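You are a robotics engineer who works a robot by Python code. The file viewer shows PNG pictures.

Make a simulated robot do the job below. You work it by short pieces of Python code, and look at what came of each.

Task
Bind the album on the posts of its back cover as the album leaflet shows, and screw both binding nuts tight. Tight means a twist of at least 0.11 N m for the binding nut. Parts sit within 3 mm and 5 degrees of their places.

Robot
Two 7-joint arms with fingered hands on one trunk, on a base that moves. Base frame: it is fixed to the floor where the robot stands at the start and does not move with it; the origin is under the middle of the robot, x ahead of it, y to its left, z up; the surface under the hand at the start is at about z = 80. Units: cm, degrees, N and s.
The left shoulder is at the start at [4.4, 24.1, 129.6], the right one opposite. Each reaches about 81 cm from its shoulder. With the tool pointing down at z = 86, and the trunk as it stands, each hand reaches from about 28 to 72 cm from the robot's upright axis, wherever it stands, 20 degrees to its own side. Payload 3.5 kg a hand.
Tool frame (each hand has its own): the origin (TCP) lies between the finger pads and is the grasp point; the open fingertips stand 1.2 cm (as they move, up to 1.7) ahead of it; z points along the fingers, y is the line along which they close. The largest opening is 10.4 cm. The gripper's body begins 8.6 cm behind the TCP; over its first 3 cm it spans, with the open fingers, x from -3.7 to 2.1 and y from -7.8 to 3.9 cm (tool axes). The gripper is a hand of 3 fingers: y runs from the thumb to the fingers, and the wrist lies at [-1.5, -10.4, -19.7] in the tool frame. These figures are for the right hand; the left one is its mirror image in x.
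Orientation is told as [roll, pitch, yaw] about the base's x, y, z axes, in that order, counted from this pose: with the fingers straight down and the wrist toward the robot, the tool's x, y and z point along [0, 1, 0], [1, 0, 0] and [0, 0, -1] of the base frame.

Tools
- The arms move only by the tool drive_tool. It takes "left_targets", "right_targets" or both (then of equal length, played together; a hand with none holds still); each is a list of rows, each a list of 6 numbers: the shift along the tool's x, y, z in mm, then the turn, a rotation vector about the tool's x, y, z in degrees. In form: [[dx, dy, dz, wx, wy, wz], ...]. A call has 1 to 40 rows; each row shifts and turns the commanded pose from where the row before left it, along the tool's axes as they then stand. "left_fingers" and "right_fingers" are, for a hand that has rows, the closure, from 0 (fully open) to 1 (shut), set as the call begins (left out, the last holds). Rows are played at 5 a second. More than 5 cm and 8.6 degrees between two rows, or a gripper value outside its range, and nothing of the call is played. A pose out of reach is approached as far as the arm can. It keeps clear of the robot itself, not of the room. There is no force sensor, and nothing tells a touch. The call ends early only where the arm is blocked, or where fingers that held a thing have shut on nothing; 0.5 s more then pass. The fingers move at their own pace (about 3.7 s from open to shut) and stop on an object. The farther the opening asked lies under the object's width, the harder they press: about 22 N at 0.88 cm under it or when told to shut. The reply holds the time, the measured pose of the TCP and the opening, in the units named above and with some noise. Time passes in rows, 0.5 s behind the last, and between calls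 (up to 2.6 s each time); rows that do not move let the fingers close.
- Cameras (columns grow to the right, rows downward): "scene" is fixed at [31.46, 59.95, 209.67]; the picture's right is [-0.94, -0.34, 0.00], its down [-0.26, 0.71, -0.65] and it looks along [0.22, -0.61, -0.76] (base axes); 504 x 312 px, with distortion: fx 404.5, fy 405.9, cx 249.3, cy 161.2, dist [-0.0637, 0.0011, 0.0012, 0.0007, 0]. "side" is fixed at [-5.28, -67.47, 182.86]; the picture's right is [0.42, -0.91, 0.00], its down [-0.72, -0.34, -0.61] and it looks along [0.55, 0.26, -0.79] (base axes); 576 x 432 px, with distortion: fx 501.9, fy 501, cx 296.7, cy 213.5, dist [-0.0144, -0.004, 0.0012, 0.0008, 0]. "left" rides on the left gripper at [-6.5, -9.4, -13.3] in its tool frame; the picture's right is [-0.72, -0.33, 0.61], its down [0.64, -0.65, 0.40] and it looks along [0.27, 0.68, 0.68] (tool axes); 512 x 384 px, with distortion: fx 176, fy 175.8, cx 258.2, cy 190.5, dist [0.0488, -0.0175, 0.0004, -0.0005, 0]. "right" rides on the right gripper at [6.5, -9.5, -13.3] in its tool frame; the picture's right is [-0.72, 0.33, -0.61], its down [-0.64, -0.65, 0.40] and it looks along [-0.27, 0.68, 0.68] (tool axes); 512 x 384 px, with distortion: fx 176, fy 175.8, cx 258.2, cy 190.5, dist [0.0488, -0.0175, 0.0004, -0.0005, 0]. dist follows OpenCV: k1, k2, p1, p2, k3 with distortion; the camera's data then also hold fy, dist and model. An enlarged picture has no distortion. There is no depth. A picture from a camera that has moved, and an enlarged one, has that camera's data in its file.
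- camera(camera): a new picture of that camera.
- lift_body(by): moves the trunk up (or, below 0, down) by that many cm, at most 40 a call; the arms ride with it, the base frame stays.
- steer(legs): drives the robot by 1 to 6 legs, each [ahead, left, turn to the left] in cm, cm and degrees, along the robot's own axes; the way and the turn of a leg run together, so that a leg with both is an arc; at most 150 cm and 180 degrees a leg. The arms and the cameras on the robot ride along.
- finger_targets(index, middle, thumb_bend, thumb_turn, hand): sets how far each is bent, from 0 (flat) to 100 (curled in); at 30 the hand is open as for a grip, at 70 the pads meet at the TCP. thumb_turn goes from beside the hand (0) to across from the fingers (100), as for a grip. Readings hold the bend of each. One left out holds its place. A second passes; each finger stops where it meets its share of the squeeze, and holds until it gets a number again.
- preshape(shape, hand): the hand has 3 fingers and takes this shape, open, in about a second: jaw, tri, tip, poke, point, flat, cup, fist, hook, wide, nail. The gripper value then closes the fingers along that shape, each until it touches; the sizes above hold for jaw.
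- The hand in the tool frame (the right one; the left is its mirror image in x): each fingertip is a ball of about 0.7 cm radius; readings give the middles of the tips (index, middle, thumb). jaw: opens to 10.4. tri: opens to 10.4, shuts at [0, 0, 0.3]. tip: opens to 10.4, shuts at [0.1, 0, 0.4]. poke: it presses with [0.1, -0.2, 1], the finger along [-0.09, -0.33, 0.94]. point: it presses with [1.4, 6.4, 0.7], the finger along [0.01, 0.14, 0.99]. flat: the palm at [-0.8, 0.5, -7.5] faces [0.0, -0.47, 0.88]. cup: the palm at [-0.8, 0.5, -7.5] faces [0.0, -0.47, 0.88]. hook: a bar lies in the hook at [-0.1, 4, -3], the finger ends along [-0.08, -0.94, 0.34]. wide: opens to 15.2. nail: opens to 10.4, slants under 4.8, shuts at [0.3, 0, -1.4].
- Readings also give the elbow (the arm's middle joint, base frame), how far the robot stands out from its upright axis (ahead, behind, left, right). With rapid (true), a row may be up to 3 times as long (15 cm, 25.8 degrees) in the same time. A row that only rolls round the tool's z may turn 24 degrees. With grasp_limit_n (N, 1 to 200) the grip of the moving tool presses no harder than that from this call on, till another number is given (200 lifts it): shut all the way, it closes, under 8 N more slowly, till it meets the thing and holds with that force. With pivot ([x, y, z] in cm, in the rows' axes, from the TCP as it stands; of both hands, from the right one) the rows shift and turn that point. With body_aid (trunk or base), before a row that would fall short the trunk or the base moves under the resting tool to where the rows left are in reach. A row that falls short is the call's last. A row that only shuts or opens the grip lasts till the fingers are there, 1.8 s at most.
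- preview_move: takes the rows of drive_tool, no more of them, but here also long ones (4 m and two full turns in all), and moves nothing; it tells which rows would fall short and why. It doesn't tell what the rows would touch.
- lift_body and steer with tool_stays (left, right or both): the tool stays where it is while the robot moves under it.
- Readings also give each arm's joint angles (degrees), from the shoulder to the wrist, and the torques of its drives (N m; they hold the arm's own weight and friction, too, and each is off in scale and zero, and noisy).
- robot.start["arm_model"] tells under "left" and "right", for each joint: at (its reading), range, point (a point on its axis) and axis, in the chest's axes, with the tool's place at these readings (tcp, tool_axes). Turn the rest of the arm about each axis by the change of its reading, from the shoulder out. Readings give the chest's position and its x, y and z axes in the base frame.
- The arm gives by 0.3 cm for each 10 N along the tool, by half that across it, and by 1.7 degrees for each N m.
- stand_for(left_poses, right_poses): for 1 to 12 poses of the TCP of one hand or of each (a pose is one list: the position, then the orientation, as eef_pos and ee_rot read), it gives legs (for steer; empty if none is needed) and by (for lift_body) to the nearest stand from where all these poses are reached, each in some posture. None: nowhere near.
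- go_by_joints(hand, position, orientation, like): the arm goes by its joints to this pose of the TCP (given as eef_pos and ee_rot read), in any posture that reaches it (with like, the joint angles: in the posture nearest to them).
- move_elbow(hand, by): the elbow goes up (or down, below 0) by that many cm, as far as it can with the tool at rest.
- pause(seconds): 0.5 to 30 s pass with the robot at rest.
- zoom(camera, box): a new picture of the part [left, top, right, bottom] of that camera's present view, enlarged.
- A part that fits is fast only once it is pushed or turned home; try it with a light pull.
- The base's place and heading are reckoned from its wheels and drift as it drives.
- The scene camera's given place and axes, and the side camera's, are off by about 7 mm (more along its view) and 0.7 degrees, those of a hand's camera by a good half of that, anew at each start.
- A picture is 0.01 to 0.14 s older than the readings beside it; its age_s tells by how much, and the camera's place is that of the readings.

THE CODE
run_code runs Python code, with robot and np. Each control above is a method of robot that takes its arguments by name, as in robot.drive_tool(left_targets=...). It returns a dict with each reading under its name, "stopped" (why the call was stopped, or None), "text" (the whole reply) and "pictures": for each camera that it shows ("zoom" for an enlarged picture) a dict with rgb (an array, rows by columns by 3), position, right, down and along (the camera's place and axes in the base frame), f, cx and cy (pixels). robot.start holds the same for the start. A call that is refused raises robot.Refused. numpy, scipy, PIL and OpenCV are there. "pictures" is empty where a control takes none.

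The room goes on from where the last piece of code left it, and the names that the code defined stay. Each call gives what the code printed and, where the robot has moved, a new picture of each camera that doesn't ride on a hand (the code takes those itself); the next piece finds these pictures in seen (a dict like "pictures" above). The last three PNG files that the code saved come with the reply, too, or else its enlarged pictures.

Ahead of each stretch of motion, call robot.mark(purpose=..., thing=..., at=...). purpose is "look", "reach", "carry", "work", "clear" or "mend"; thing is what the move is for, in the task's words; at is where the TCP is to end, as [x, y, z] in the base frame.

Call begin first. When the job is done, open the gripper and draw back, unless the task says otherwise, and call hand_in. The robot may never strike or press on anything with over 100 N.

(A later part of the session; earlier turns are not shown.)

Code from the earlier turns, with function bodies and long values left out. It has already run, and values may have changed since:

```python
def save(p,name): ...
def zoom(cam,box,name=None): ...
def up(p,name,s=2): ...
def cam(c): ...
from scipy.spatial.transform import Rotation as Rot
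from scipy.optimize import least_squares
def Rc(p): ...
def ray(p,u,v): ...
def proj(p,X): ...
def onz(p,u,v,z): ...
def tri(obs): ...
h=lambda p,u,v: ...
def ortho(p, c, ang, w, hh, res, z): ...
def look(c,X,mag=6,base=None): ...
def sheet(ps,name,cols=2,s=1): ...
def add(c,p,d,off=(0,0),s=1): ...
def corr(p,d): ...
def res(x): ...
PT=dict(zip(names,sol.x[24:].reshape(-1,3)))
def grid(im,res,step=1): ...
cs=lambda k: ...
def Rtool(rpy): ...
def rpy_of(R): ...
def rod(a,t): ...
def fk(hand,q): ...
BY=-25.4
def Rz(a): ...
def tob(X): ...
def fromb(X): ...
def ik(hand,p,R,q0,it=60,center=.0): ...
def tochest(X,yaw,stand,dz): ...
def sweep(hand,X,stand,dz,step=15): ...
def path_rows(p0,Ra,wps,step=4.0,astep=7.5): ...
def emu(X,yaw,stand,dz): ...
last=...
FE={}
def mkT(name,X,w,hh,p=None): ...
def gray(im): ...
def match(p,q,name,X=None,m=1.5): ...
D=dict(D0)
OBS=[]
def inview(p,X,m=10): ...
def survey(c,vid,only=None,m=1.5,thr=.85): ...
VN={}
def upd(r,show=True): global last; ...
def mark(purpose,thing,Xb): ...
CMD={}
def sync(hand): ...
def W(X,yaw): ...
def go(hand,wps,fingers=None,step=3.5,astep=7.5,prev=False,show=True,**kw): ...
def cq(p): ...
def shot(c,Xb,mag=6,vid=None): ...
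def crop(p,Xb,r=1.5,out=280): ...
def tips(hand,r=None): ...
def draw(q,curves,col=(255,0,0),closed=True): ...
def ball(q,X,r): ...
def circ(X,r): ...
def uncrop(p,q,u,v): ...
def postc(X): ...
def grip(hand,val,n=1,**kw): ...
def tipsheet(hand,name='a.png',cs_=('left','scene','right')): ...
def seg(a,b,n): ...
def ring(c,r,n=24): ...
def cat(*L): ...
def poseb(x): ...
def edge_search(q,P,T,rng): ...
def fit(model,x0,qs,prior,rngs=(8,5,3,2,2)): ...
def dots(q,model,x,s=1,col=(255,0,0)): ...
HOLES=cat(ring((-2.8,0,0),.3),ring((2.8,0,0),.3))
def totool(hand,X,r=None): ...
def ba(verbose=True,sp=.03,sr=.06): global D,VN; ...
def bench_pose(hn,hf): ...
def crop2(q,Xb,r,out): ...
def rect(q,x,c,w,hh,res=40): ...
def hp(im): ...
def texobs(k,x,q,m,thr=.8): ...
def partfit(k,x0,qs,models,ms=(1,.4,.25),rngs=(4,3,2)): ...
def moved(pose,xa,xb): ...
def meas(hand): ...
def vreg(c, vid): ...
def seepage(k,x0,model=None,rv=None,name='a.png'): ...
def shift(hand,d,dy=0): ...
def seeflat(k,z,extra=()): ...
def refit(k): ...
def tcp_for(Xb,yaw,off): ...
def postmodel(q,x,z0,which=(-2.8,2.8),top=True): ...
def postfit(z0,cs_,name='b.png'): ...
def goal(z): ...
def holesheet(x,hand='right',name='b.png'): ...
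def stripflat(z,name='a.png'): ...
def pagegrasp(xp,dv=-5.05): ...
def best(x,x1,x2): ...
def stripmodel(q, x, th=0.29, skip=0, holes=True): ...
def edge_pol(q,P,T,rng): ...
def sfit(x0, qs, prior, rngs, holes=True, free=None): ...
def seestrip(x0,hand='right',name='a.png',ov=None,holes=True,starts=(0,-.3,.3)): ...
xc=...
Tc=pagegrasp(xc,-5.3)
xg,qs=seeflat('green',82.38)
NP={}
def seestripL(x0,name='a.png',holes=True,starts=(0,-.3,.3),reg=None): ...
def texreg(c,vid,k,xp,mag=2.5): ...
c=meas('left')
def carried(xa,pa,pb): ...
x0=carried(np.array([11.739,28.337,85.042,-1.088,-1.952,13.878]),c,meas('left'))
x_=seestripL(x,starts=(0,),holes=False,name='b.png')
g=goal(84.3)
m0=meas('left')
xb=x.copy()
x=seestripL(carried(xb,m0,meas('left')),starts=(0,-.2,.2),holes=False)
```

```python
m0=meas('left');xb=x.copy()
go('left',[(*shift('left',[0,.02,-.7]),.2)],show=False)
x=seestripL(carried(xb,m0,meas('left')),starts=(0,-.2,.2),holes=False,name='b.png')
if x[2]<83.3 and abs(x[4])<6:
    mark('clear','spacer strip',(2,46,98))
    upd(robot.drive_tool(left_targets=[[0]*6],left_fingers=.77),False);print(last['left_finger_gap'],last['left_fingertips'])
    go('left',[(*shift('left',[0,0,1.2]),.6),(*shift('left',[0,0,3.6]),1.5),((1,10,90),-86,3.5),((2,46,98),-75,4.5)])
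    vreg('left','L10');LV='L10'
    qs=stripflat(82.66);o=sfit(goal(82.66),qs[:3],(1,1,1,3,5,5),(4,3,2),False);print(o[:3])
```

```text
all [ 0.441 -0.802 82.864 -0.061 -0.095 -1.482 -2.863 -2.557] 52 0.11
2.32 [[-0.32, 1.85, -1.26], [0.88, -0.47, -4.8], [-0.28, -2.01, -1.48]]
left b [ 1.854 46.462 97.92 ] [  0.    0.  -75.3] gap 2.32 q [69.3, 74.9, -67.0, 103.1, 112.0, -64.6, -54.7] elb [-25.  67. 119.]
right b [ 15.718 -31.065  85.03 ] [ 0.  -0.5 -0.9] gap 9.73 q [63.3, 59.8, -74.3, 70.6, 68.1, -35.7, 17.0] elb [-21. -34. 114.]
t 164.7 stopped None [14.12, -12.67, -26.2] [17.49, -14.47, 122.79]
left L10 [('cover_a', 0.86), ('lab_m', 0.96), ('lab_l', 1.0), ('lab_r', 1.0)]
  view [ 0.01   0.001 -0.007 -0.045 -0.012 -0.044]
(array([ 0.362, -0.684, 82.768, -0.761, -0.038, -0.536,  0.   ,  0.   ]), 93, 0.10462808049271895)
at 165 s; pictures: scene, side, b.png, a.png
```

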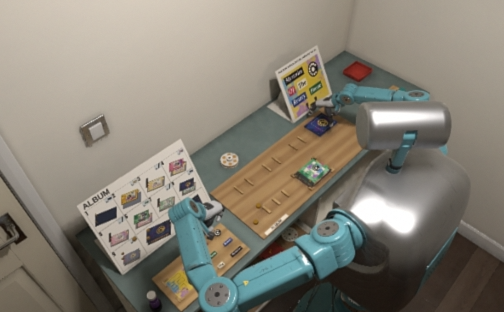

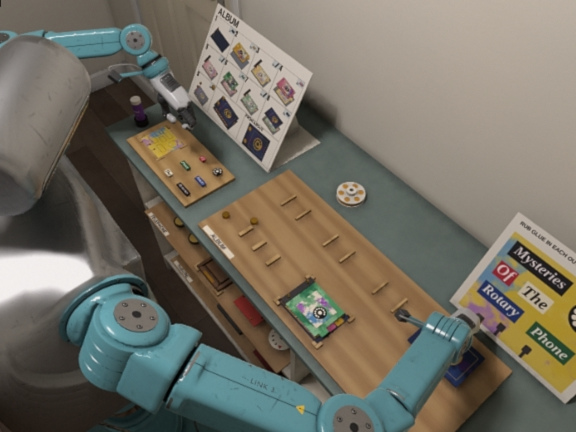

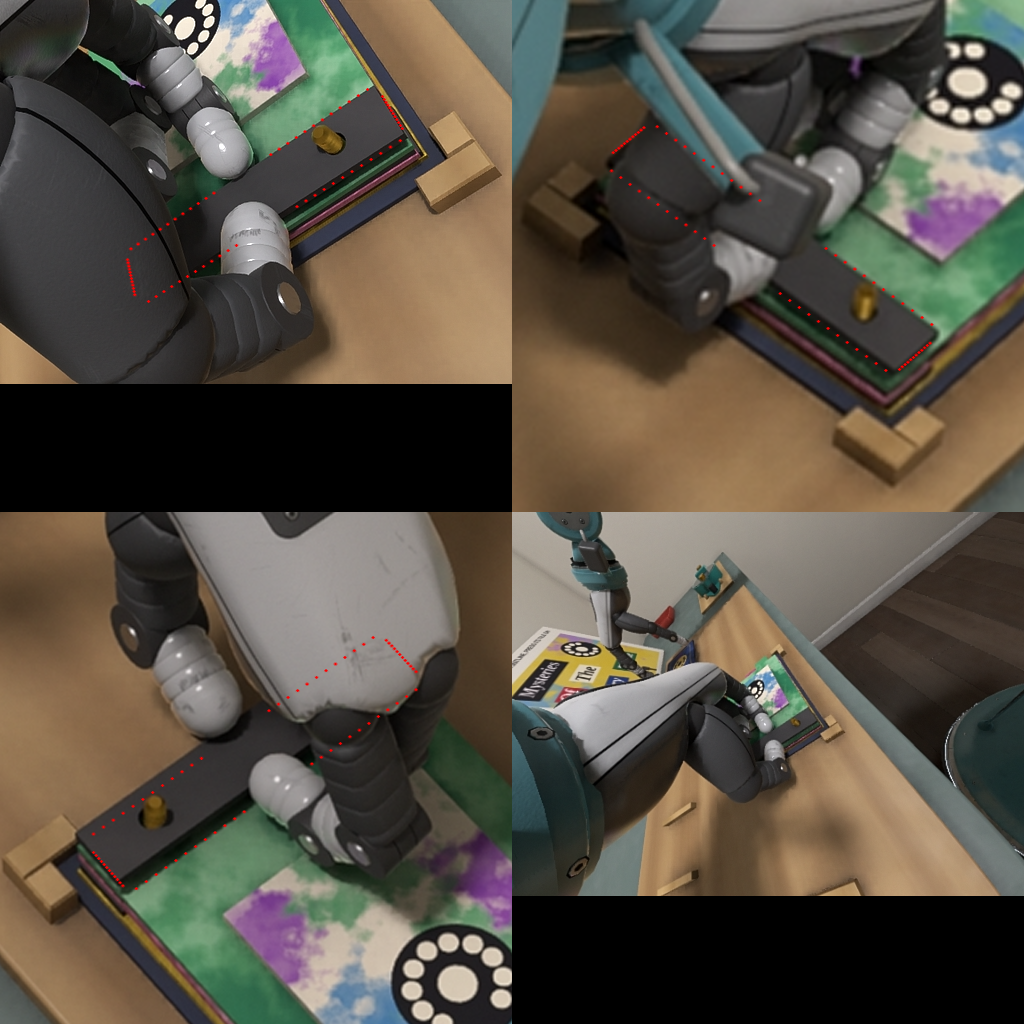

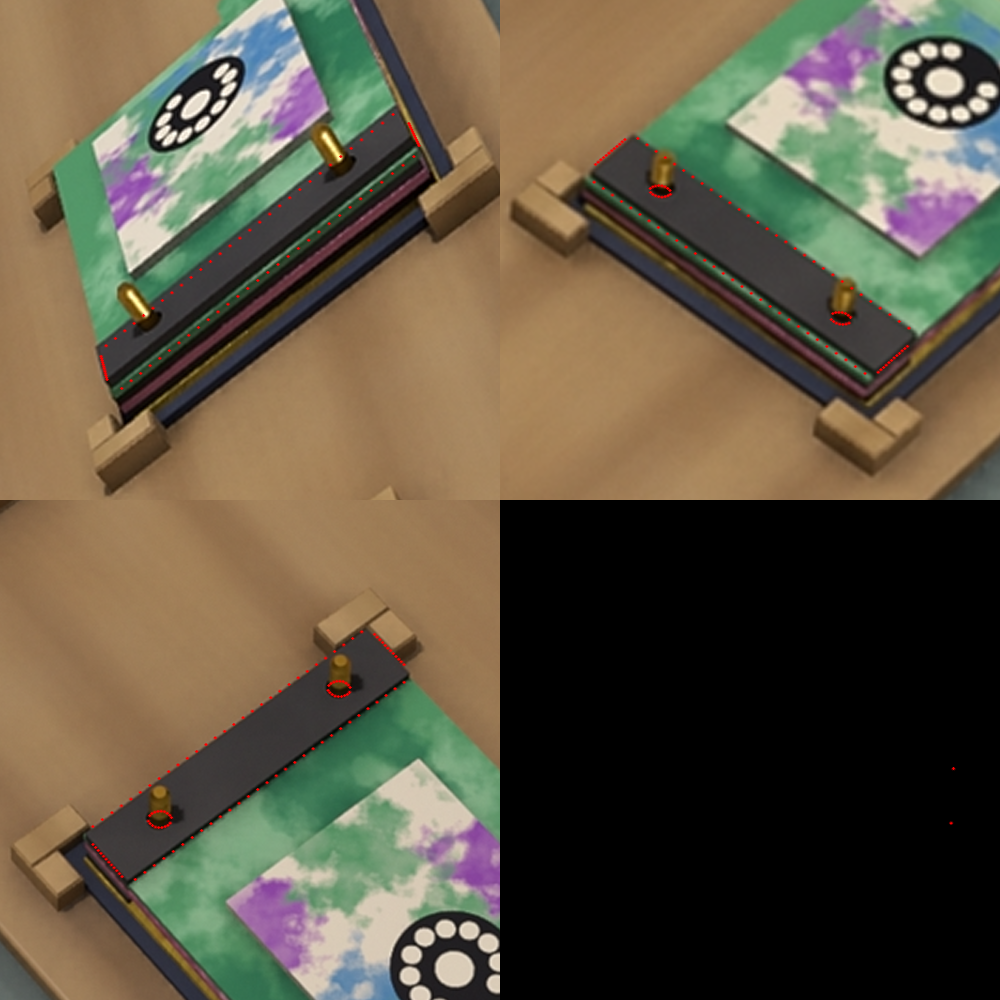

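```python
xg=partfit('green',xg,[cq(shot('scene',xg[:3]+[0,-4,0])),cq(shot('side',xg[:3]+[0,-4,0]))],[None,None])
def fullreg(vid,k,xp):
    VN.pop(vid,None);c='left';p=shot(c,xp[:3]+[0,-4.5,0],6,vid);t,R=poseb(xp);d=np.zeros(6)
    n0=len(OBS);survey(c,vid,only=['lab'],m=.6);lb=OBS[n0:]
    for m in(.7,.3):
        ob=texobs(k,xp,corr(p,D[c]+d),m);P=np.array([o[0] for o in ob])@R.T+t;U=np.array([o[1] for o in ob])
        d=least_squares(lambda d:np.concatenate([(proj(corr(p,D[c]+d),P)-U).ravel()/.3,d/[.07,.07,.07,.1,.1,.1]]+[(proj(corr(o[3],D[c]+d),PT[o[0]])[0]-o[4:6])/.4 for o in lb]),d,loss='soft_l1').x
    VN[vid]=d;print('reg',len(ob),d)
fullreg('L11','green',xg);LV='L11'
GP=postfit(-.85,[('left',LV),('scene',None),('side',None)])
g=goal(82.66);print(sfit(g,[cq(shot('left',g[:3],6,LV)),cq(shot('scene',g[:3])),cq(shot('side',g[:3]))],(1,1,1,3,5,5),(4,3,2),False)[:3])
COVER=cat(HOLES,seg((-4.4,1.3,0),(4.4,1.3,0),24),seg((4.8,.9,0),(4.8,-3.3,0),14),seg((-4.8,.9,-.3),(-4.8,-3,-.3),14))
q=cq(shot('right',xc[:3]+[0,-2,0],3));xr=partfit('cover',xc,[q],[COVER]);t,R=poseb(xr);print((tips('right')-t)@R)
mark('reach','front cover',Tc+[0,0,81.8])
Tm=xr[:3]+Rz(xr[5])@[0,-5.3,1.3];d=Tm-tob(last['right_eef_pos']);print(d)
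p0=tob(CMD['right'][0])
go('right',[(p0+d,[0,-1.3,xc[5]+.1],.6)])
q=cq(shot('right',xc[:3]+[0,-2,0],3));xr=partfit('cover',xc,[q],[COVER]);t,R=poseb(xr);print((tips('right')-t)@R)
sheet([dots(q,COVER,xr),grid(rect(q,xr,[0,-3,0],10,11,36),36)],'a.png');tipsheet('right','c.png')
```

```text
green tex [ 0.342 -0.655 82.349 -0.067 -0.089 -0.681] fin [ 0.342 -0.655 82.349 -0.065 -0.08  -0.68 ] n [10, 10] med 0.13 []
left L11 [('lab_m', 0.95), ('lab_l', 1.0), ('lab_r', 1.0)]
reg 10 [ 0.028 -0.008  0.027 -0.086  0.062  0.026]
posts [ 0.35  -0.616 83.854 -0.    -0.    -0.543] was [ 0.307 -0.655 83.854  0.     0.    -0.519] 0.18 [1.0, 1.0, 1.0]
(array([ 0.295, -0.647, 82.676,  0.439, -0.087, -0.52 ,  0.   ,  0.   ]), 142, 0.05670356980763631)
cover tex [ 15.384 -25.914  82.052   0.208  -0.064  -0.588] fin [ 15.393 -25.918  82.039   0.227  -0.048  -0.538] n [8] med 0.06 [0.99]
[[ 6.262 -4.57   2.716]
 [ 6.312 -6.281  2.683]
 [-5.512 -5.145  2.795]]
[-0.375 -0.153 -1.691]
left b [ 1.875 46.395 98.   ] [  0.    0.2 -75.4] gap 2.32 q [69.4, 74.7, -67.1, 103.0, 111.8, -64.8, -54.5] elb [-25.  67. 119.]
right b [ 15.321 -31.231  83.32 ] [ 0.3 -0.9 -0.9] gap 9.73 q [61.1, 59.5, -74.4, 69.5, 68.2, -32.8, 16.7] elb [-21. -34. 113.]
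t 170.2 stopped None [14.12, -12.67, -26.2] [17.48, -14.47, 122.79]
cover tex [ 15.461 -25.881  82.11    0.193  -0.087  -0.633] fin [ 15.468 -25.886  82.103   0.25   -0.044  -0.58 ] n [9] med 0.06 [1.0]
[[ 5.796 -4.774  0.989]
 [ 5.847 -6.484  0.949]
 [-5.978 -5.359  0.983]]
at 171 s; pictures: scene, side, b.png, a.png, c.png
```

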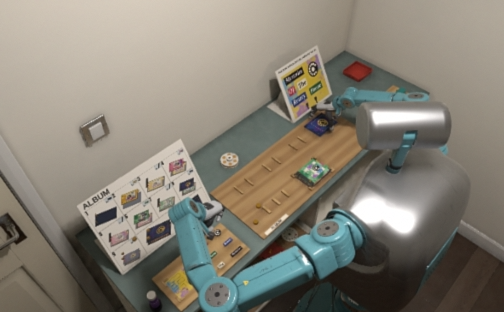

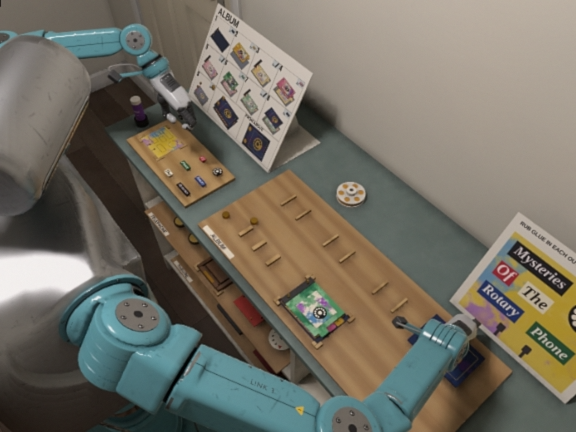

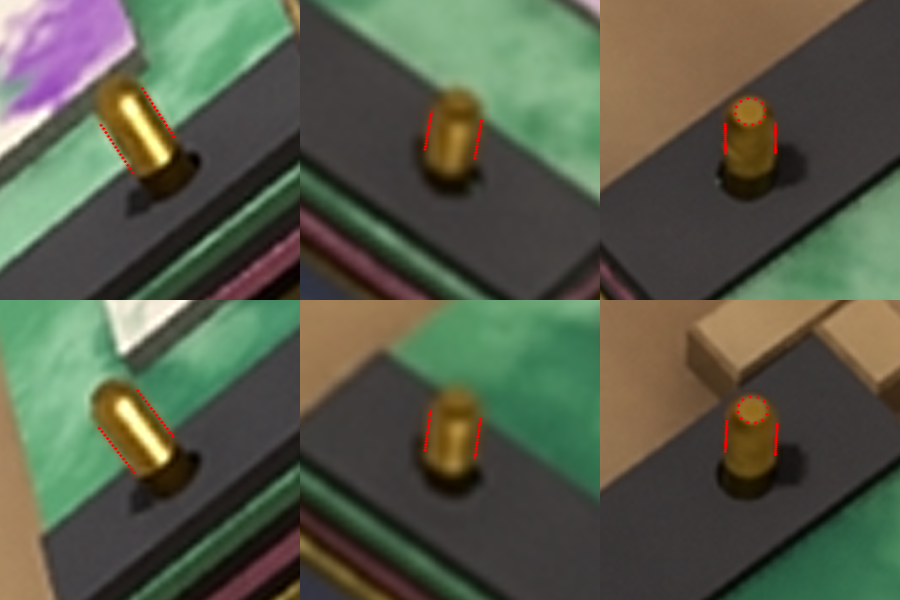

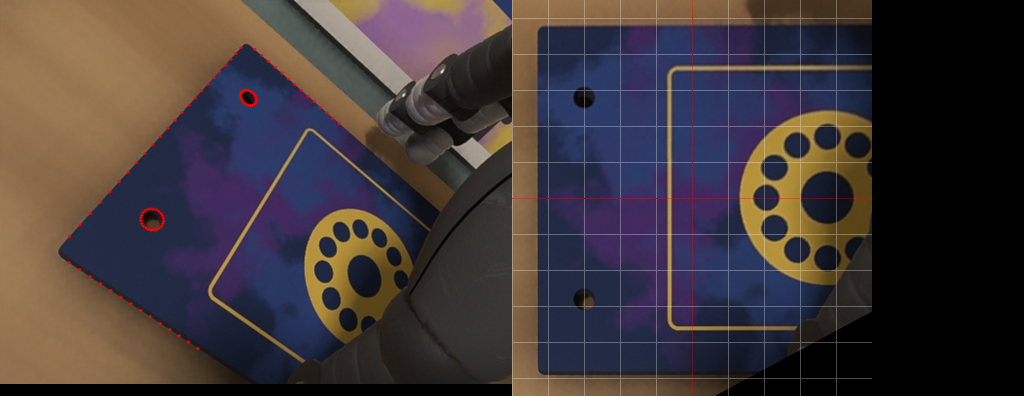

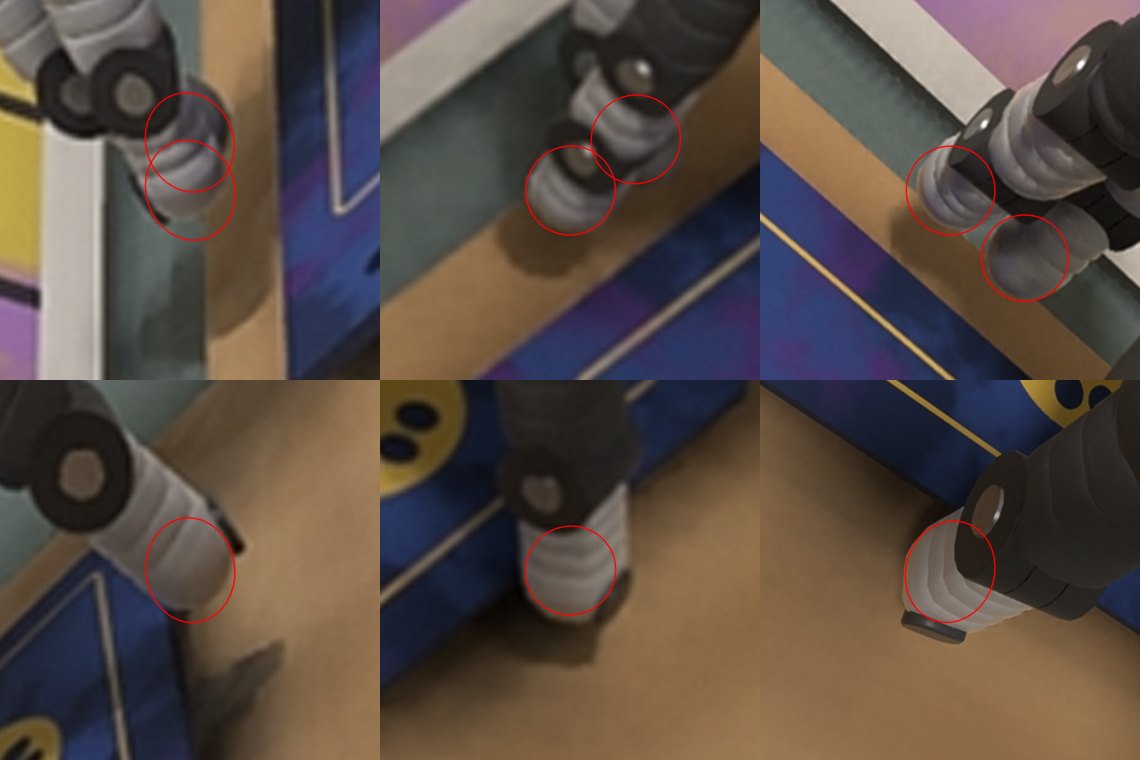

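```python
go('right',[(*shift('right',[.04,0,-1.35]),.35)])
q=cq(shot('right',xc[:3]+[0,-2,0],3));xr=partfit('cover',xc,[q],[COVER]);t,R=poseb(xr);rel=(tips('right')-t)@R;print(rel)
if rel[:,2].max()<-.12 and abs(xr[4])<1.5:
    for n in FE:
        if n.startswith('cover'):FE[n]['gone']=True
    grip('right',1,grasp_limit_n=7.8)
    q=cq(shot('right',xc[:3]+[0,-2,0],3));xr=partfit('cover',xc,[q],[COVER]);t,R=poseb(xr);print((tips('right')-t)@R)
tipsheet('right')
```

```text
left b [ 1.875 46.395 98.   ] [  0.    0.2 -75.4] gap 2.32 q [69.4, 74.7, -67.1, 103.0, 111.8, -64.8, -54.5] elb [-25.  67. 119.]
right b [ 15.191 -31.238  81.98 ] [ 0.3 -0.8 -0.9] gap 9.73 q [60.0, 58.1, -74.4, 67.2, 68.7, -31.2, 15.5] elb [-22. -33. 112.]
t 174.3 stopped None [14.12, -12.67, -26.2] [17.49, -14.46, 122.79]
cover tex [ 15.352 -25.833  81.991   0.153   0.031  -0.64 ] fin [ 15.357 -25.836  81.985   0.185   0.062  -0.584] n [7] med 0.06 [1.0]
[[ 5.777 -4.834 -0.238]
 [ 5.829 -6.545 -0.28 ]
 [-5.997 -5.42  -0.246]]
left b [ 1.87  46.404 97.99 ] [  0.    0.2 -75.4] gap 2.32 q [69.4, 74.7, -67.1, 103.0, 111.8, -64.8, -54.5] elb [-25.  67. 119.]
right b [ 15.191 -31.26   82.03 ] [ 0.3 -0.9 -0.9] gap 9.19 q [60.0, 58.2, -74.4, 67.3, 68.7, -31.1, 15.6] elb [-21. -34. 113.]
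t 175.9 stopped None [14.12, -12.67, -26.2] [17.49, -14.46, 122.79]
[[0.63, 5.36, 0.4], [-1.09, 5.62, 0.37], [0.01, -5.19, 0.34]] [34.0, 33.0, 36.0, 98.0]
cover tex [ 15.318 -25.832  81.987   0.142   0.229  -0.489] fin [ 15.321 -25.834  81.985   0.168   0.282  -0.444] n [7] med 0.05 [1.0]
[[ 5.284 -4.839 -0.227]
 [ 5.529 -6.561 -0.195]
 [-5.27  -5.376 -0.386]]
at 176 s; pictures: scene, side, a.png
```

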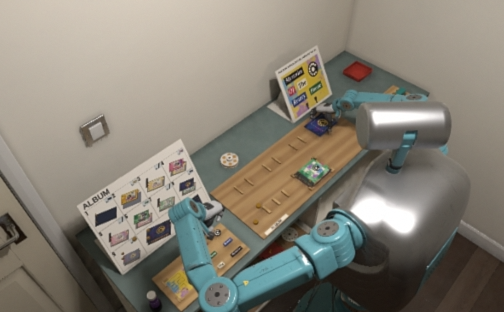

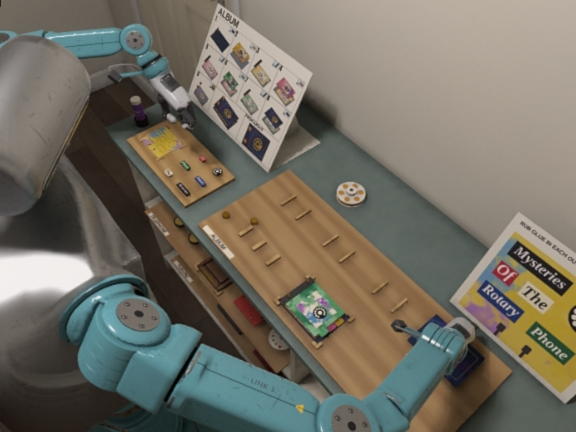

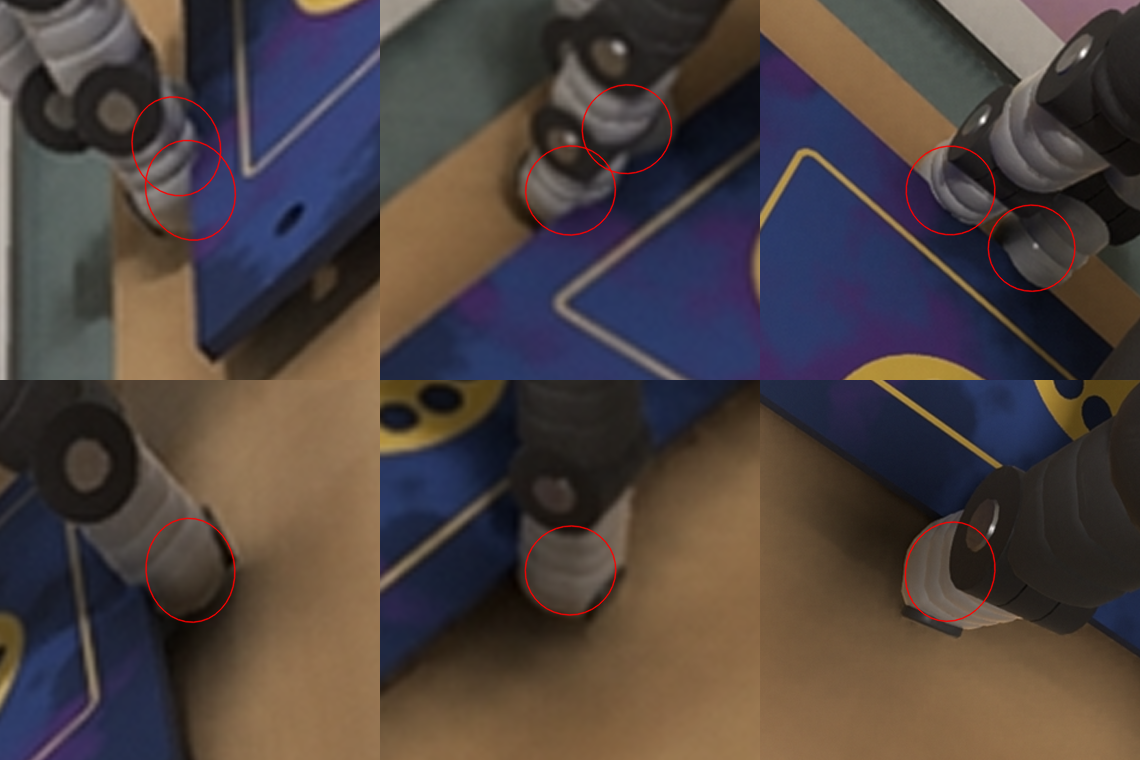

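```python
mark('carry','front cover',(0.3,-6,83.1))
m0=meas('right')
go('right',[(*shift('right',[0,0,1.6]),.55)],show=False)
x0=carried(xr,m0,meas('right'));q=cq(shot('right',x0[:3]+[0,-2,0],3));x=partfit('cover',x0,[q],[COVER]);print(x0,last['right_fingertips'])
if abs(x[2]-x0[2])<.4 and np.abs(x[3:5]).max()<4:
    mp=meas('right');up2=x.copy();up2[2]=85.4;up2[0]-=2;up2[1]+=3
    g=goal(84.8);g1=goal(85.6);g1[:2]+=[.8,-1.3]
    go('right',[(*moved(mp,x,up2),1.6),(*moved(mp,x,g1),2.8),(*moved(mp,x,goal(85.2)),.9),(*moved(mp,x,g),.25)])
    x,x1,x2=seepage('cover',carried(x,mp,meas('right')),COVER);print(g)
```

```text
cover tex [ 15.152 -25.828  83.295  -2.72    0.444  -0.72 ] fin [ 15.154 -25.828  83.295  -2.709   0.555  -0.701] n [7] med 0.07 [0.99]
[ 15.278 -25.766  83.575   0.168   0.282  -0.444] [[0.63, 5.36, 0.4], [-1.09, 5.62, 0.37], [0.01, -5.19, 0.34]]
left b [ 1.875 46.395 98.   ] [  0.    0.2 -75.4] gap 2.32 q [69.5, 74.7, -67.1, 103.0, 111.8, -64.8, -54.4] elb [-25.  67. 119.]
right b [ 0.534 -5.873 85.01 ] [ 3.2 -1.3 -0.6] gap 9.1 q [49.0, 56.4, -75.8, 125.9, 17.6, -69.2, 78.0] elb [-24. -33. 109.]
t 180.5 stopped None [14.12, -12.67, -26.2] [17.5, -14.47, 122.76]
cover tex [ 0.638 -0.434 84.894 -0.271  0.224  0.074] fin [ 0.634 -0.437 84.894 -0.24   0.338  0.131] n [7, 10, 10] med 0.16 [0.98, 1.0]
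cover tex [ 0.644 -0.439 84.878 -0.113  0.151  0.09 ] fin [ 0.638 -0.437 84.885 -0.116  0.282  0.14 ] n [7] med 0.08 [0.98]
cover tex [ 0.656 -0.416 84.925 -0.204  0.154 -0.006] fin [ 0.684 -0.419 84.952  0.045  0.418 -0.234] n [10, 10] med 0.23 [0.98]
[ 0.35  -0.616 84.8    0.     0.    -0.543]
at 181 s; pictures: scene, side, a.png
```

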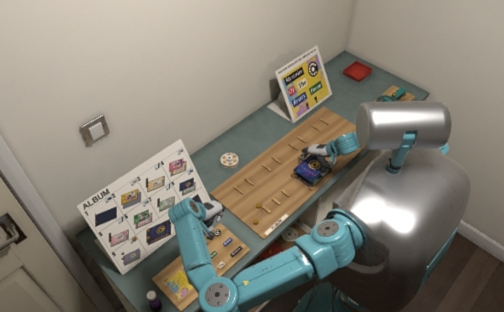

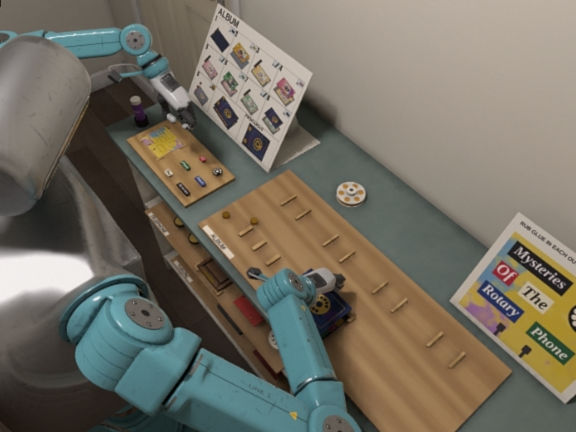

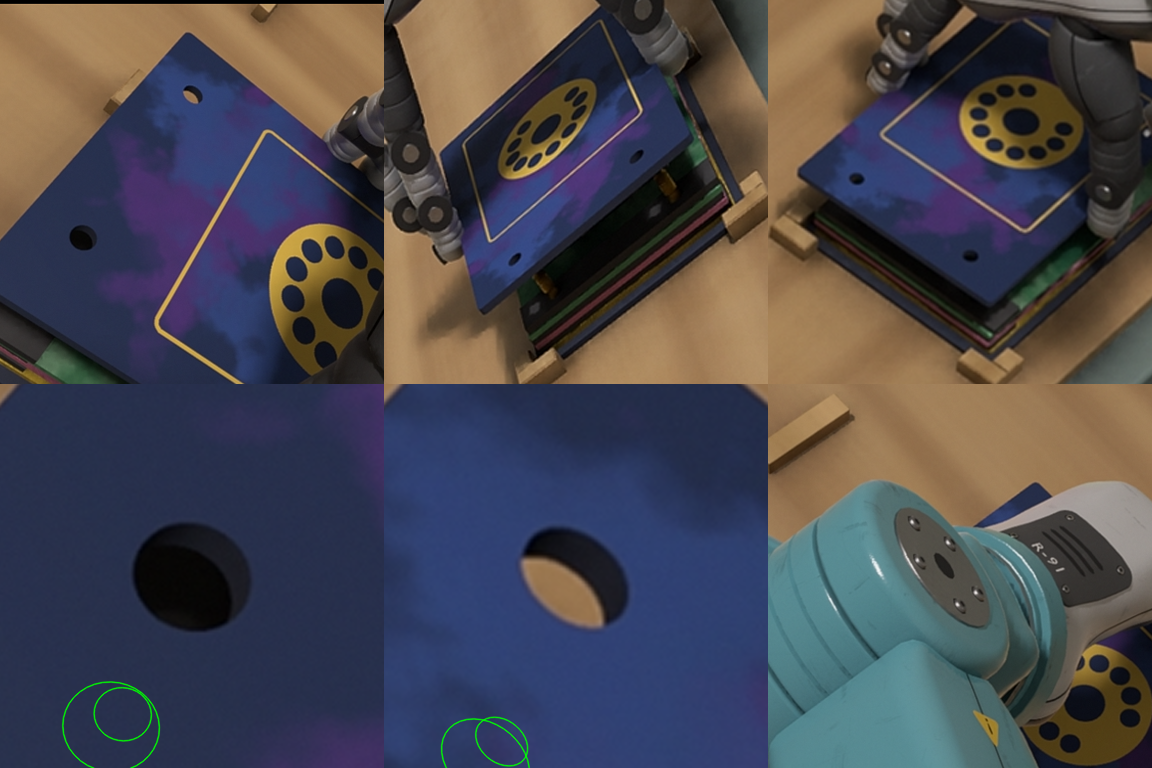

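```python
xb=np.r_[(x[:3]+x2[:3])/2,0,0,x[5]-.05];g=goal(84.27);c=CMD['right']
go('right',[(*moved(c,xb,goal(84.55)),.5),(*moved(c,xb,g),.15)])
x,x1,x2=seepage('cover',g,COVER);print(g)
```

```text
left b [ 1.875 46.395 98.   ] [  0.    0.2 -75.4] gap 2.32 q [69.5, 74.7, -67.1, 103.0, 111.8, -64.8, -54.4] elb [-25.  67. 119.]
right b [ 0.067 -5.962 84.35 ] [ 3.2 -1.3 -1.5] gap 9.24 q [47.8, 56.6, -76.0, 126.1, 16.1, -69.3, 79.2] elb [-23. -33. 109.]
t 181.6 stopped None [14.12, -12.67, -26.2] [17.5, -14.47, 122.76]
cover tex [ 0.299 -0.678 84.308 -0.152 -0.178 -1.074] fin [ 0.299 -0.681 84.315 -0.151 -0.211 -0.926] n [7, 11, 10] med 0.16 [0.97, 1.0]
cover tex [ 0.293 -0.682 84.329 -0.189 -0.15  -0.925] fin [ 0.287 -0.681 84.338 -0.133 -0.092 -0.875] n [7] med 0.09 [0.95]
cover tex [ 0.273 -0.632 84.307 -0.263 -0.037 -1.051] fin [ 0.278 -0.636 84.309 -0.227  0.03  -1.094] n [11, 10] med 0.18 [0.96]
[ 0.35  -0.616 84.27   0.     0.    -0.543]
at 182 s; pictures: scene, side, a.png
```

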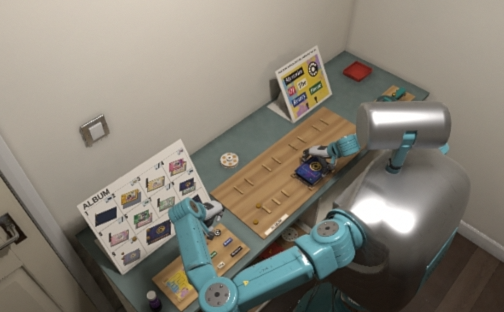

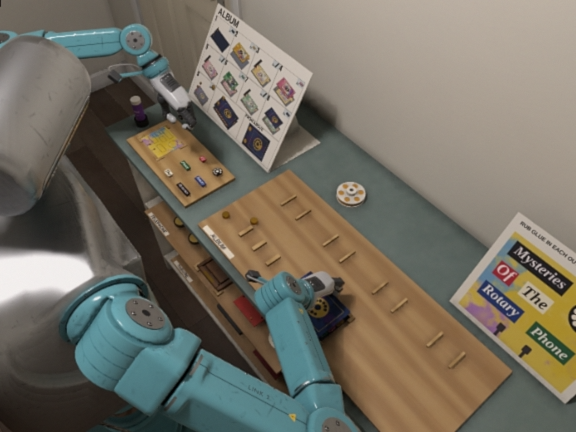

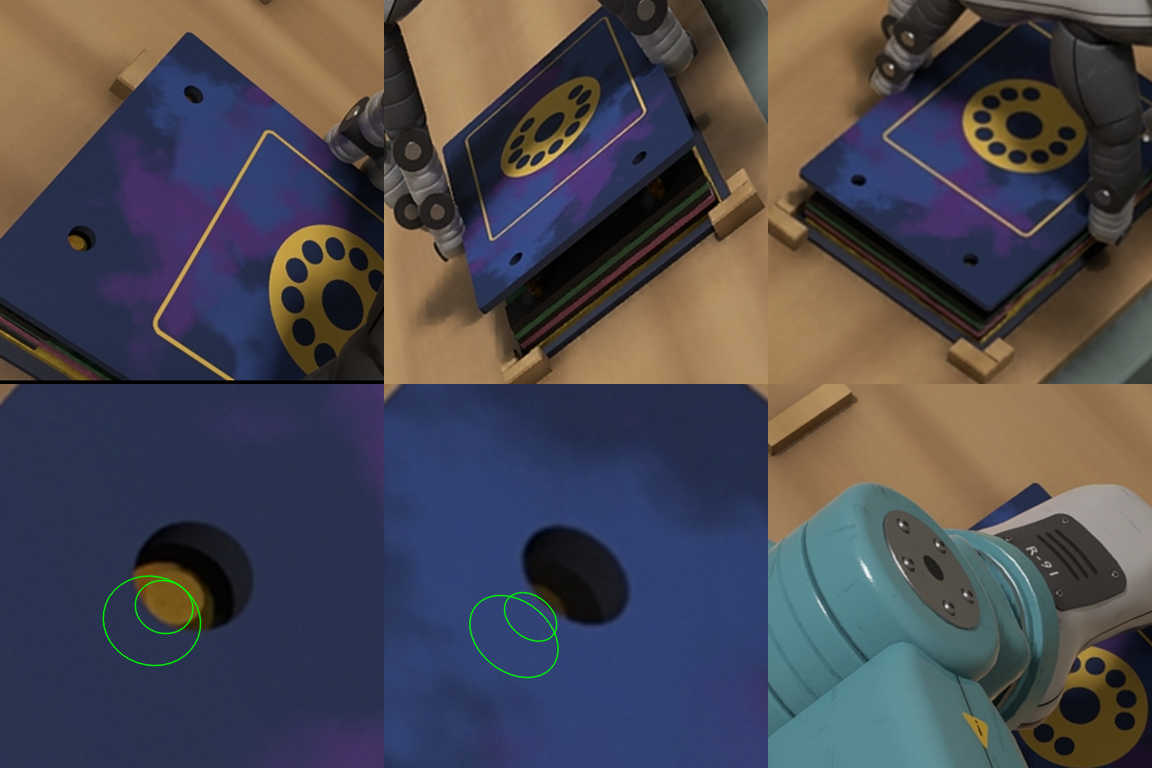

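```python
xb=np.r_[.285,-.645,84.31,0,0,-.9];c=CMD['right'];g=goal(83.85)
go('right',[(*moved(c,xb,goal(84.22)),.5),(*moved(c,xb,g),.15)])
x,x1,x2=seepage('cover',g,COVER);print(g)
```

```text
left b [ 1.875 46.395 98.   ] [  0.    0.2 -75.4] gap 2.32 q [69.5, 74.7, -67.1, 103.0, 111.8, -64.8, -54.4] elb [-25.  67. 119.]
right b [ 0.321 -6.052 83.95 ] [ 3.2 -1.4 -0.9] gap 9.24 q [47.5, 56.2, -76.1, 125.0, 15.7, -68.2, 78.8] elb [-23. -33. 109.]
t 182.5 stopped None [14.12, -12.67, -26.2] [17.5, -14.47, 122.76]
cover tex [ 0.493 -0.648 83.863  0.341 -0.199 -0.985] fin [ 0.488 -0.654 83.882  0.037 -0.394 -0.446] n [7, 11, 10] med 0.26 [0.98, 0.79]
cover tex [ 0.452 -0.655 83.941 -0.119 -0.046 -0.427] fin [ 0.446 -0.655 83.952 -0.031  0.038 -0.383] n [7] med 0.09 [0.98]
cover tex [ 0.4   -0.594 83.784 -0.326  0.019 -0.55 ] fin [ 0.406 -0.597 83.789 -0.27   0.04  -0.603] n [11, 10] med 0.18 [1.0]
[ 0.35  -0.616 83.85   0.     0.    -0.543]
at 183 s; pictures: scene, side, a.png
```

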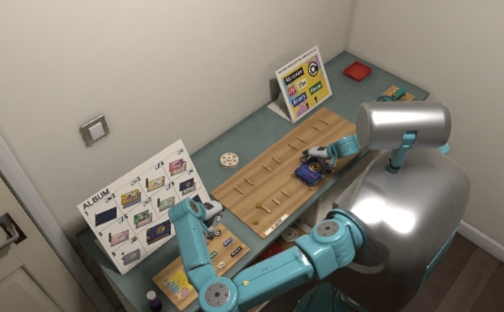

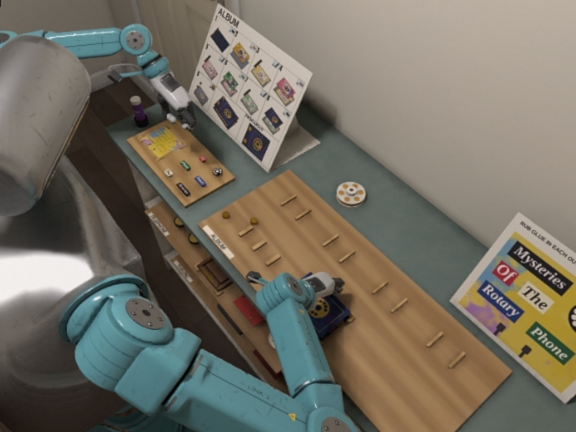

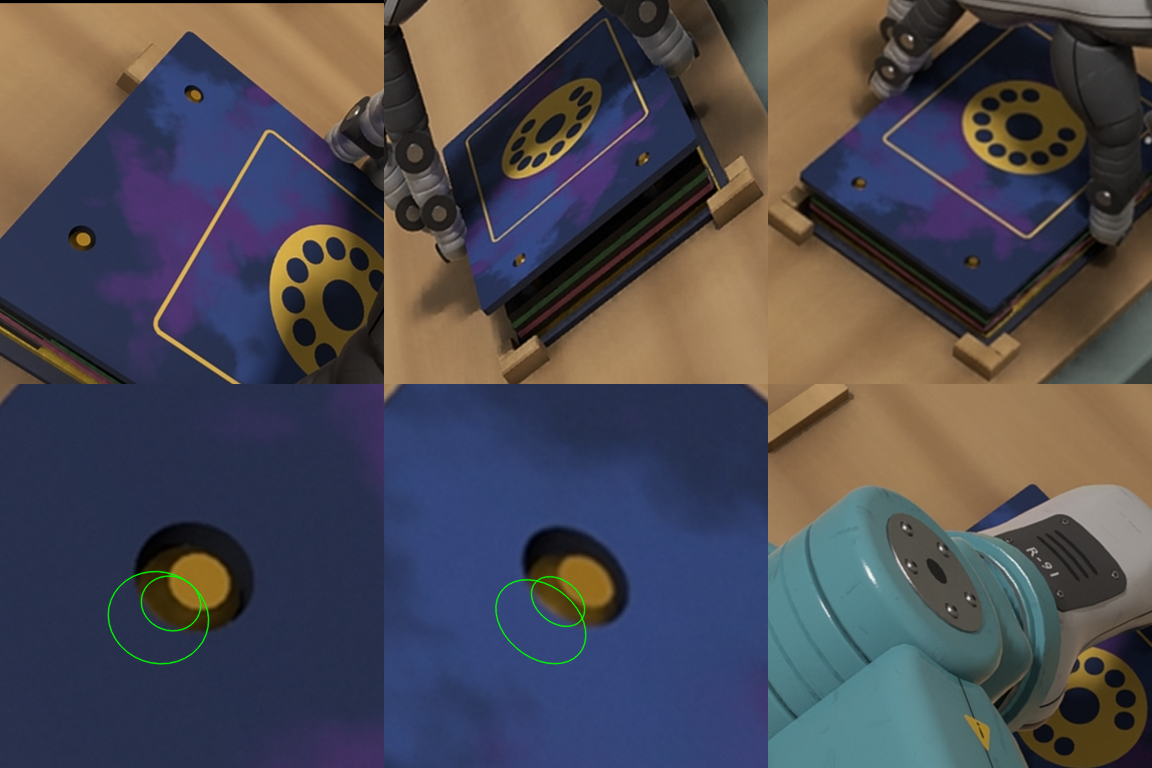

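```python
go('right',[(*shift('right',[-.05,-.02,-.2]),.2),(*shift('right',[-.05,-.02,-.72]),.18)],show=False)
mark('clear','front cover',(0.3,-6,87))
go('right',[(*shift('right',[0,0,0]),.03)],fingers=0,show=False);print(last['right_fingertips'])
go('right',[(*shift('right',[0,0,1.5]),.75),(*shift('right',[0,0,3.5]),1.2),((2,6,89),35,2.5)])
xcv,qs=seeflat('cover',82.97)
sheet([crop2(q,xcv[:3]+[0,-4,0],8.5,384) for q in qs],'a.png',3)
GP=postfit(-.7,[('left',LV),('scene',None),('side',None)])
def nutmodel(q,x,r=1.0,H=1.1,ch=.1):
    t,R=poseb(x);c=(q['position']-t)@R;d=c[:2]/np.linalg.norm(c[:2]);n=np.array([-d[1],d[0]]);L=[]
    P,T=ring((0,0,0),r-ch,40);k=P[:,:2]@d/(r-ch);L.append((P[k<-.6],T[k<-.6]))
    P,T=ring((0,0,-ch),r,40);k=P[:,:2]@d/r;L.append((P[k>.2],T[k>.2]))
    P,T=ring((0,0,-H),r,40);L.append((P[k>.15],T[k>.15]))
    for s in(1,-1):L.append(seg((*(s*n*r),-ch-.05),(*(s*n*r),-H+.05),8))
    return cat(*L)
XN={}
for k,X in dict(n1=(0.5,28.05,82),n2=(4.85,21.95,82)).items():
    x0=np.r_[X,0,0,0,1,1.05];ms=[(lambda x,q=q:nutmodel(q,x0,x[6],x[7])) for q in NP[k]]
    x,e,ok=fit(ms,x0,NP[k],[1,1,1,.01,.01,.01,.3,.3],(12,8,5,4));print(k,x,e,ok);XN[k]=x
sheet([dots(q,m,x) for q,m in zip(NP[k],ms)],'c.png',3)
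print('bar',[tob(onz(NP['n2'][2],u-760,v-380,81.68)) for u,v in((882,663),(937,718))])
```

```text
[[0.64, 5.82, 0.27], [-1.17, 5.87, 0.38], [0.06, -5.94, 0.21]]
left b [ 1.875 46.395 98.   ] [  0.    0.2 -75.4] gap 2.32 q [69.6, 74.7, -67.0, 103.1, 111.8, -64.9, -54.4] elb [-25.  67. 119.]
right b [ 2.249  6.067 89.37 ] [ 0.2  0.2 35.2] gap 9.89 q [64.6, 41.6, -80.5, 119.1, 38.5, -63.1, 45.4] elb [-16. -27. 110.]
t 188.2 stopped None [14.12, -12.66, -26.2] [17.63, -14.47, 122.67]
cover tex [ 0.231 -0.68  82.965  0.016 -0.029 -1.408] fin [ 0.232 -0.68  82.963  0.005 -0.021 -1.414] n [9, 6, 0] med 0.1 []
posts [ 0.324 -0.659 83.854 -0.    -0.    -0.9  ] was [ 0.307 -0.655 83.854  0.     0.    -0.519] 0.29 [1.0, 1.0, 0.09]
n1 [ 0.535 28.079 82.176  0.     0.    -0.     0.969  1.218] 1.137622336023338 [np.float64(0.95), np.float64(0.86), np.float64(0.9)]
n2 [ 4.866 21.975 82.182  0.001  0.    -0.     0.966  1.187] 0.9857864834074499 [np.float64(0.92), np.float64(0.75), np.float64(0.89)]
bar [array([ 3.485, 21.385, 81.68 ]), array([ 3.495, 20.449, 81.68 ])]
at 188 s; pictures: scene, side, a.png, b.png, c.png
```

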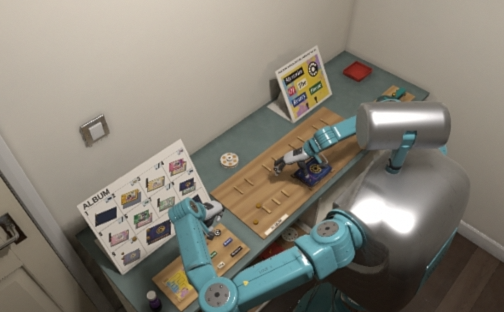

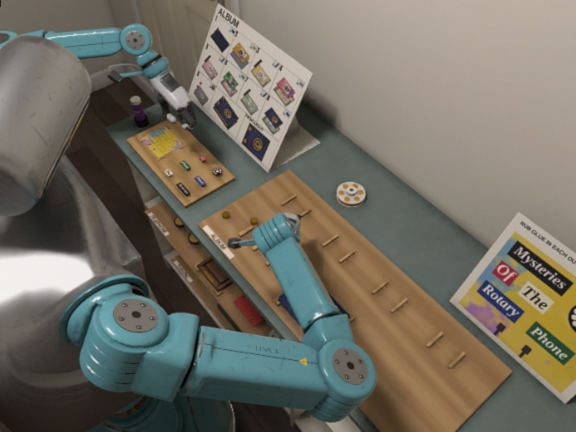

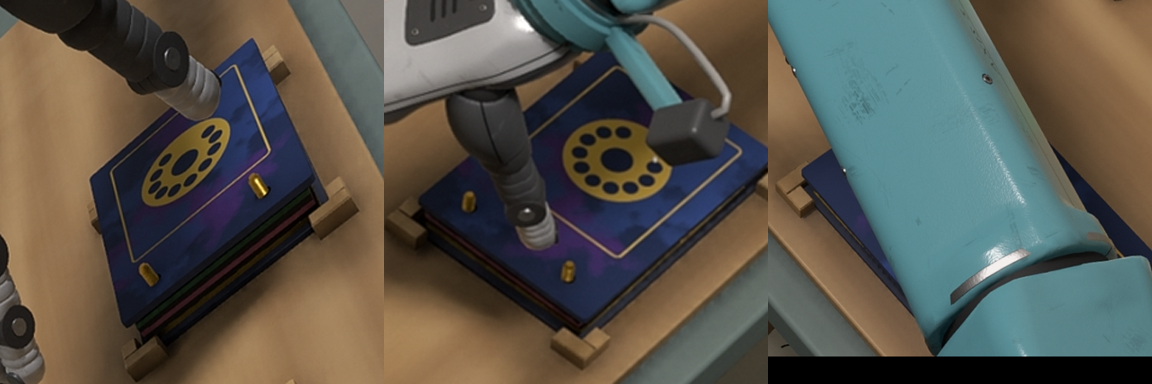

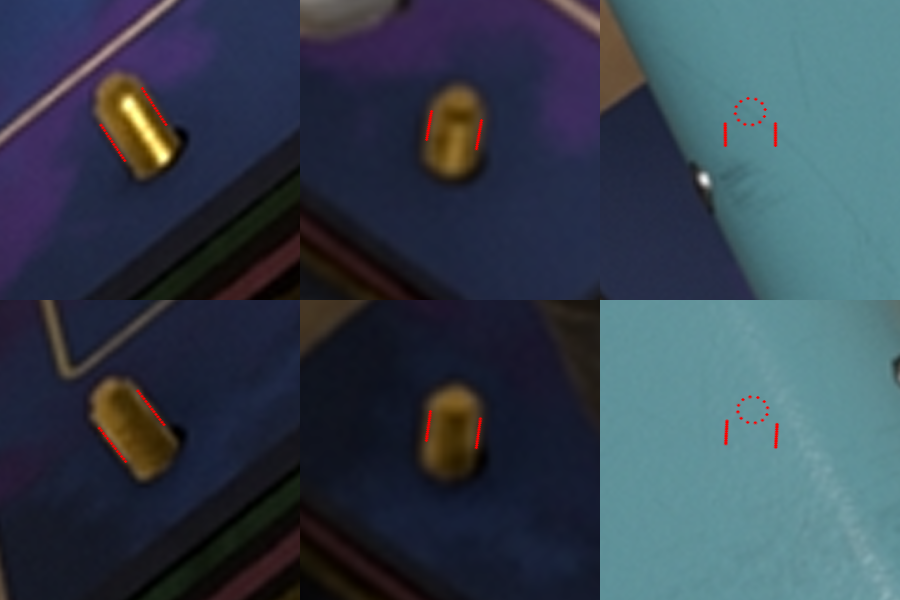

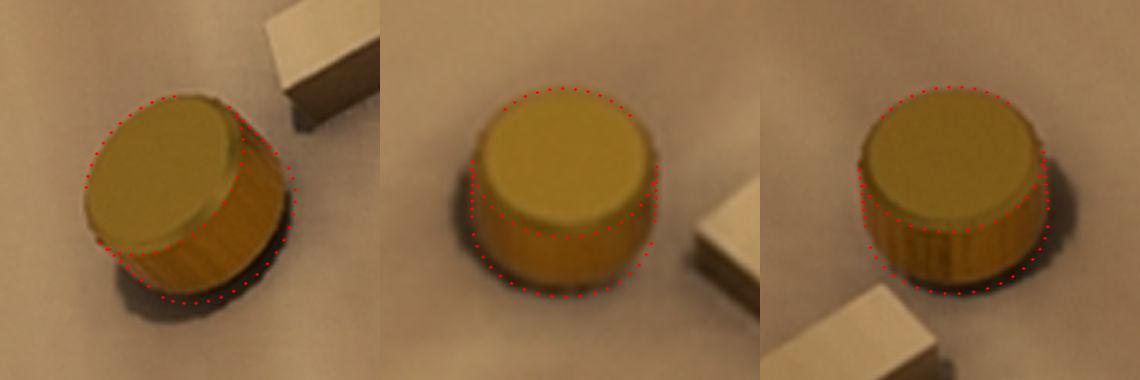

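```python
pN=np.r_[XN['n2'][:2],0];PN=GP[:3]+Rz(GP[5])@[-2.8,0,0];PF=GP[:3]+Rz(GP[5])@[2.8,0,0]
def prevlong(hand,wps):
    rows=path_rows(*CMD[hand],[W(*w) for w in wps],100,30)
    print(len(rows),robot.preview_move(**{hand+'_targets':[[float(v) for v in r] for r in rows]})['text'].split('\n')[0])
for P in(PF,PN):
  for y0,y1 in((150,-45),(170,-60)):
    prevlong('right',[(pN+[0,0,85],100),(pN+[0,0,82],100),(pN+[0,0,86],100),(P+[0,0,2.2],y0),(P+[0,0,1],y0),(P+[0,0,1],60),(P+[0,0,.5],y1)])
mark('reach','binding nut',pN+[0,0,82.1])
upd(robot.preshape(shape='tri',hand='right'),False);sync('right')
go('right',[(pN+[0,-1,86.5],96,1.8),(pN+[0,0,84.6],100,1)],fingers=.66,grasp_limit_n=200)
print(last['right_fingertips'],last['right_bend'],tob(tips('right')))
tipsheet('right');sheet([cam('right'),shot('right',pN+[0,0,83],3)],'b.png')
```

```text
16 every row is in reach
17 every row is in reach
16 every row is in reach
17 every row is in reach
left b [ 1.875 46.395 98.   ] [  0.    0.2 -75.4] gap 2.32 q [69.5, 74.7, -67.1, 103.1, 111.8, -64.8, -54.4] elb [-25.  67. 119.]
right b [ 4.983 22.155 84.35 ] [ 0.   0.1 99.7] gap 3.54 q [70.5, 5.6, -84.3, 63.2, 94.9, -55.8, -53.5] elb [ -9.  -9. 110.]
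t 192.0 stopped None [14.12, -12.67, -26.2] [17.62, -14.47, 122.72]
[[0.79, 2.34, 0.43], [-0.84, 2.53, 0.37], [0.0, -2.57, 0.29]] [57.0, 56.0, 56.0, 100.0] [[ 3.81  24.327 83.916]
 [ 5.384 24.789 83.976]
 [ 5.416 19.621 84.064]]
at 192 s; pictures: scene, side, a.png, b.png
```

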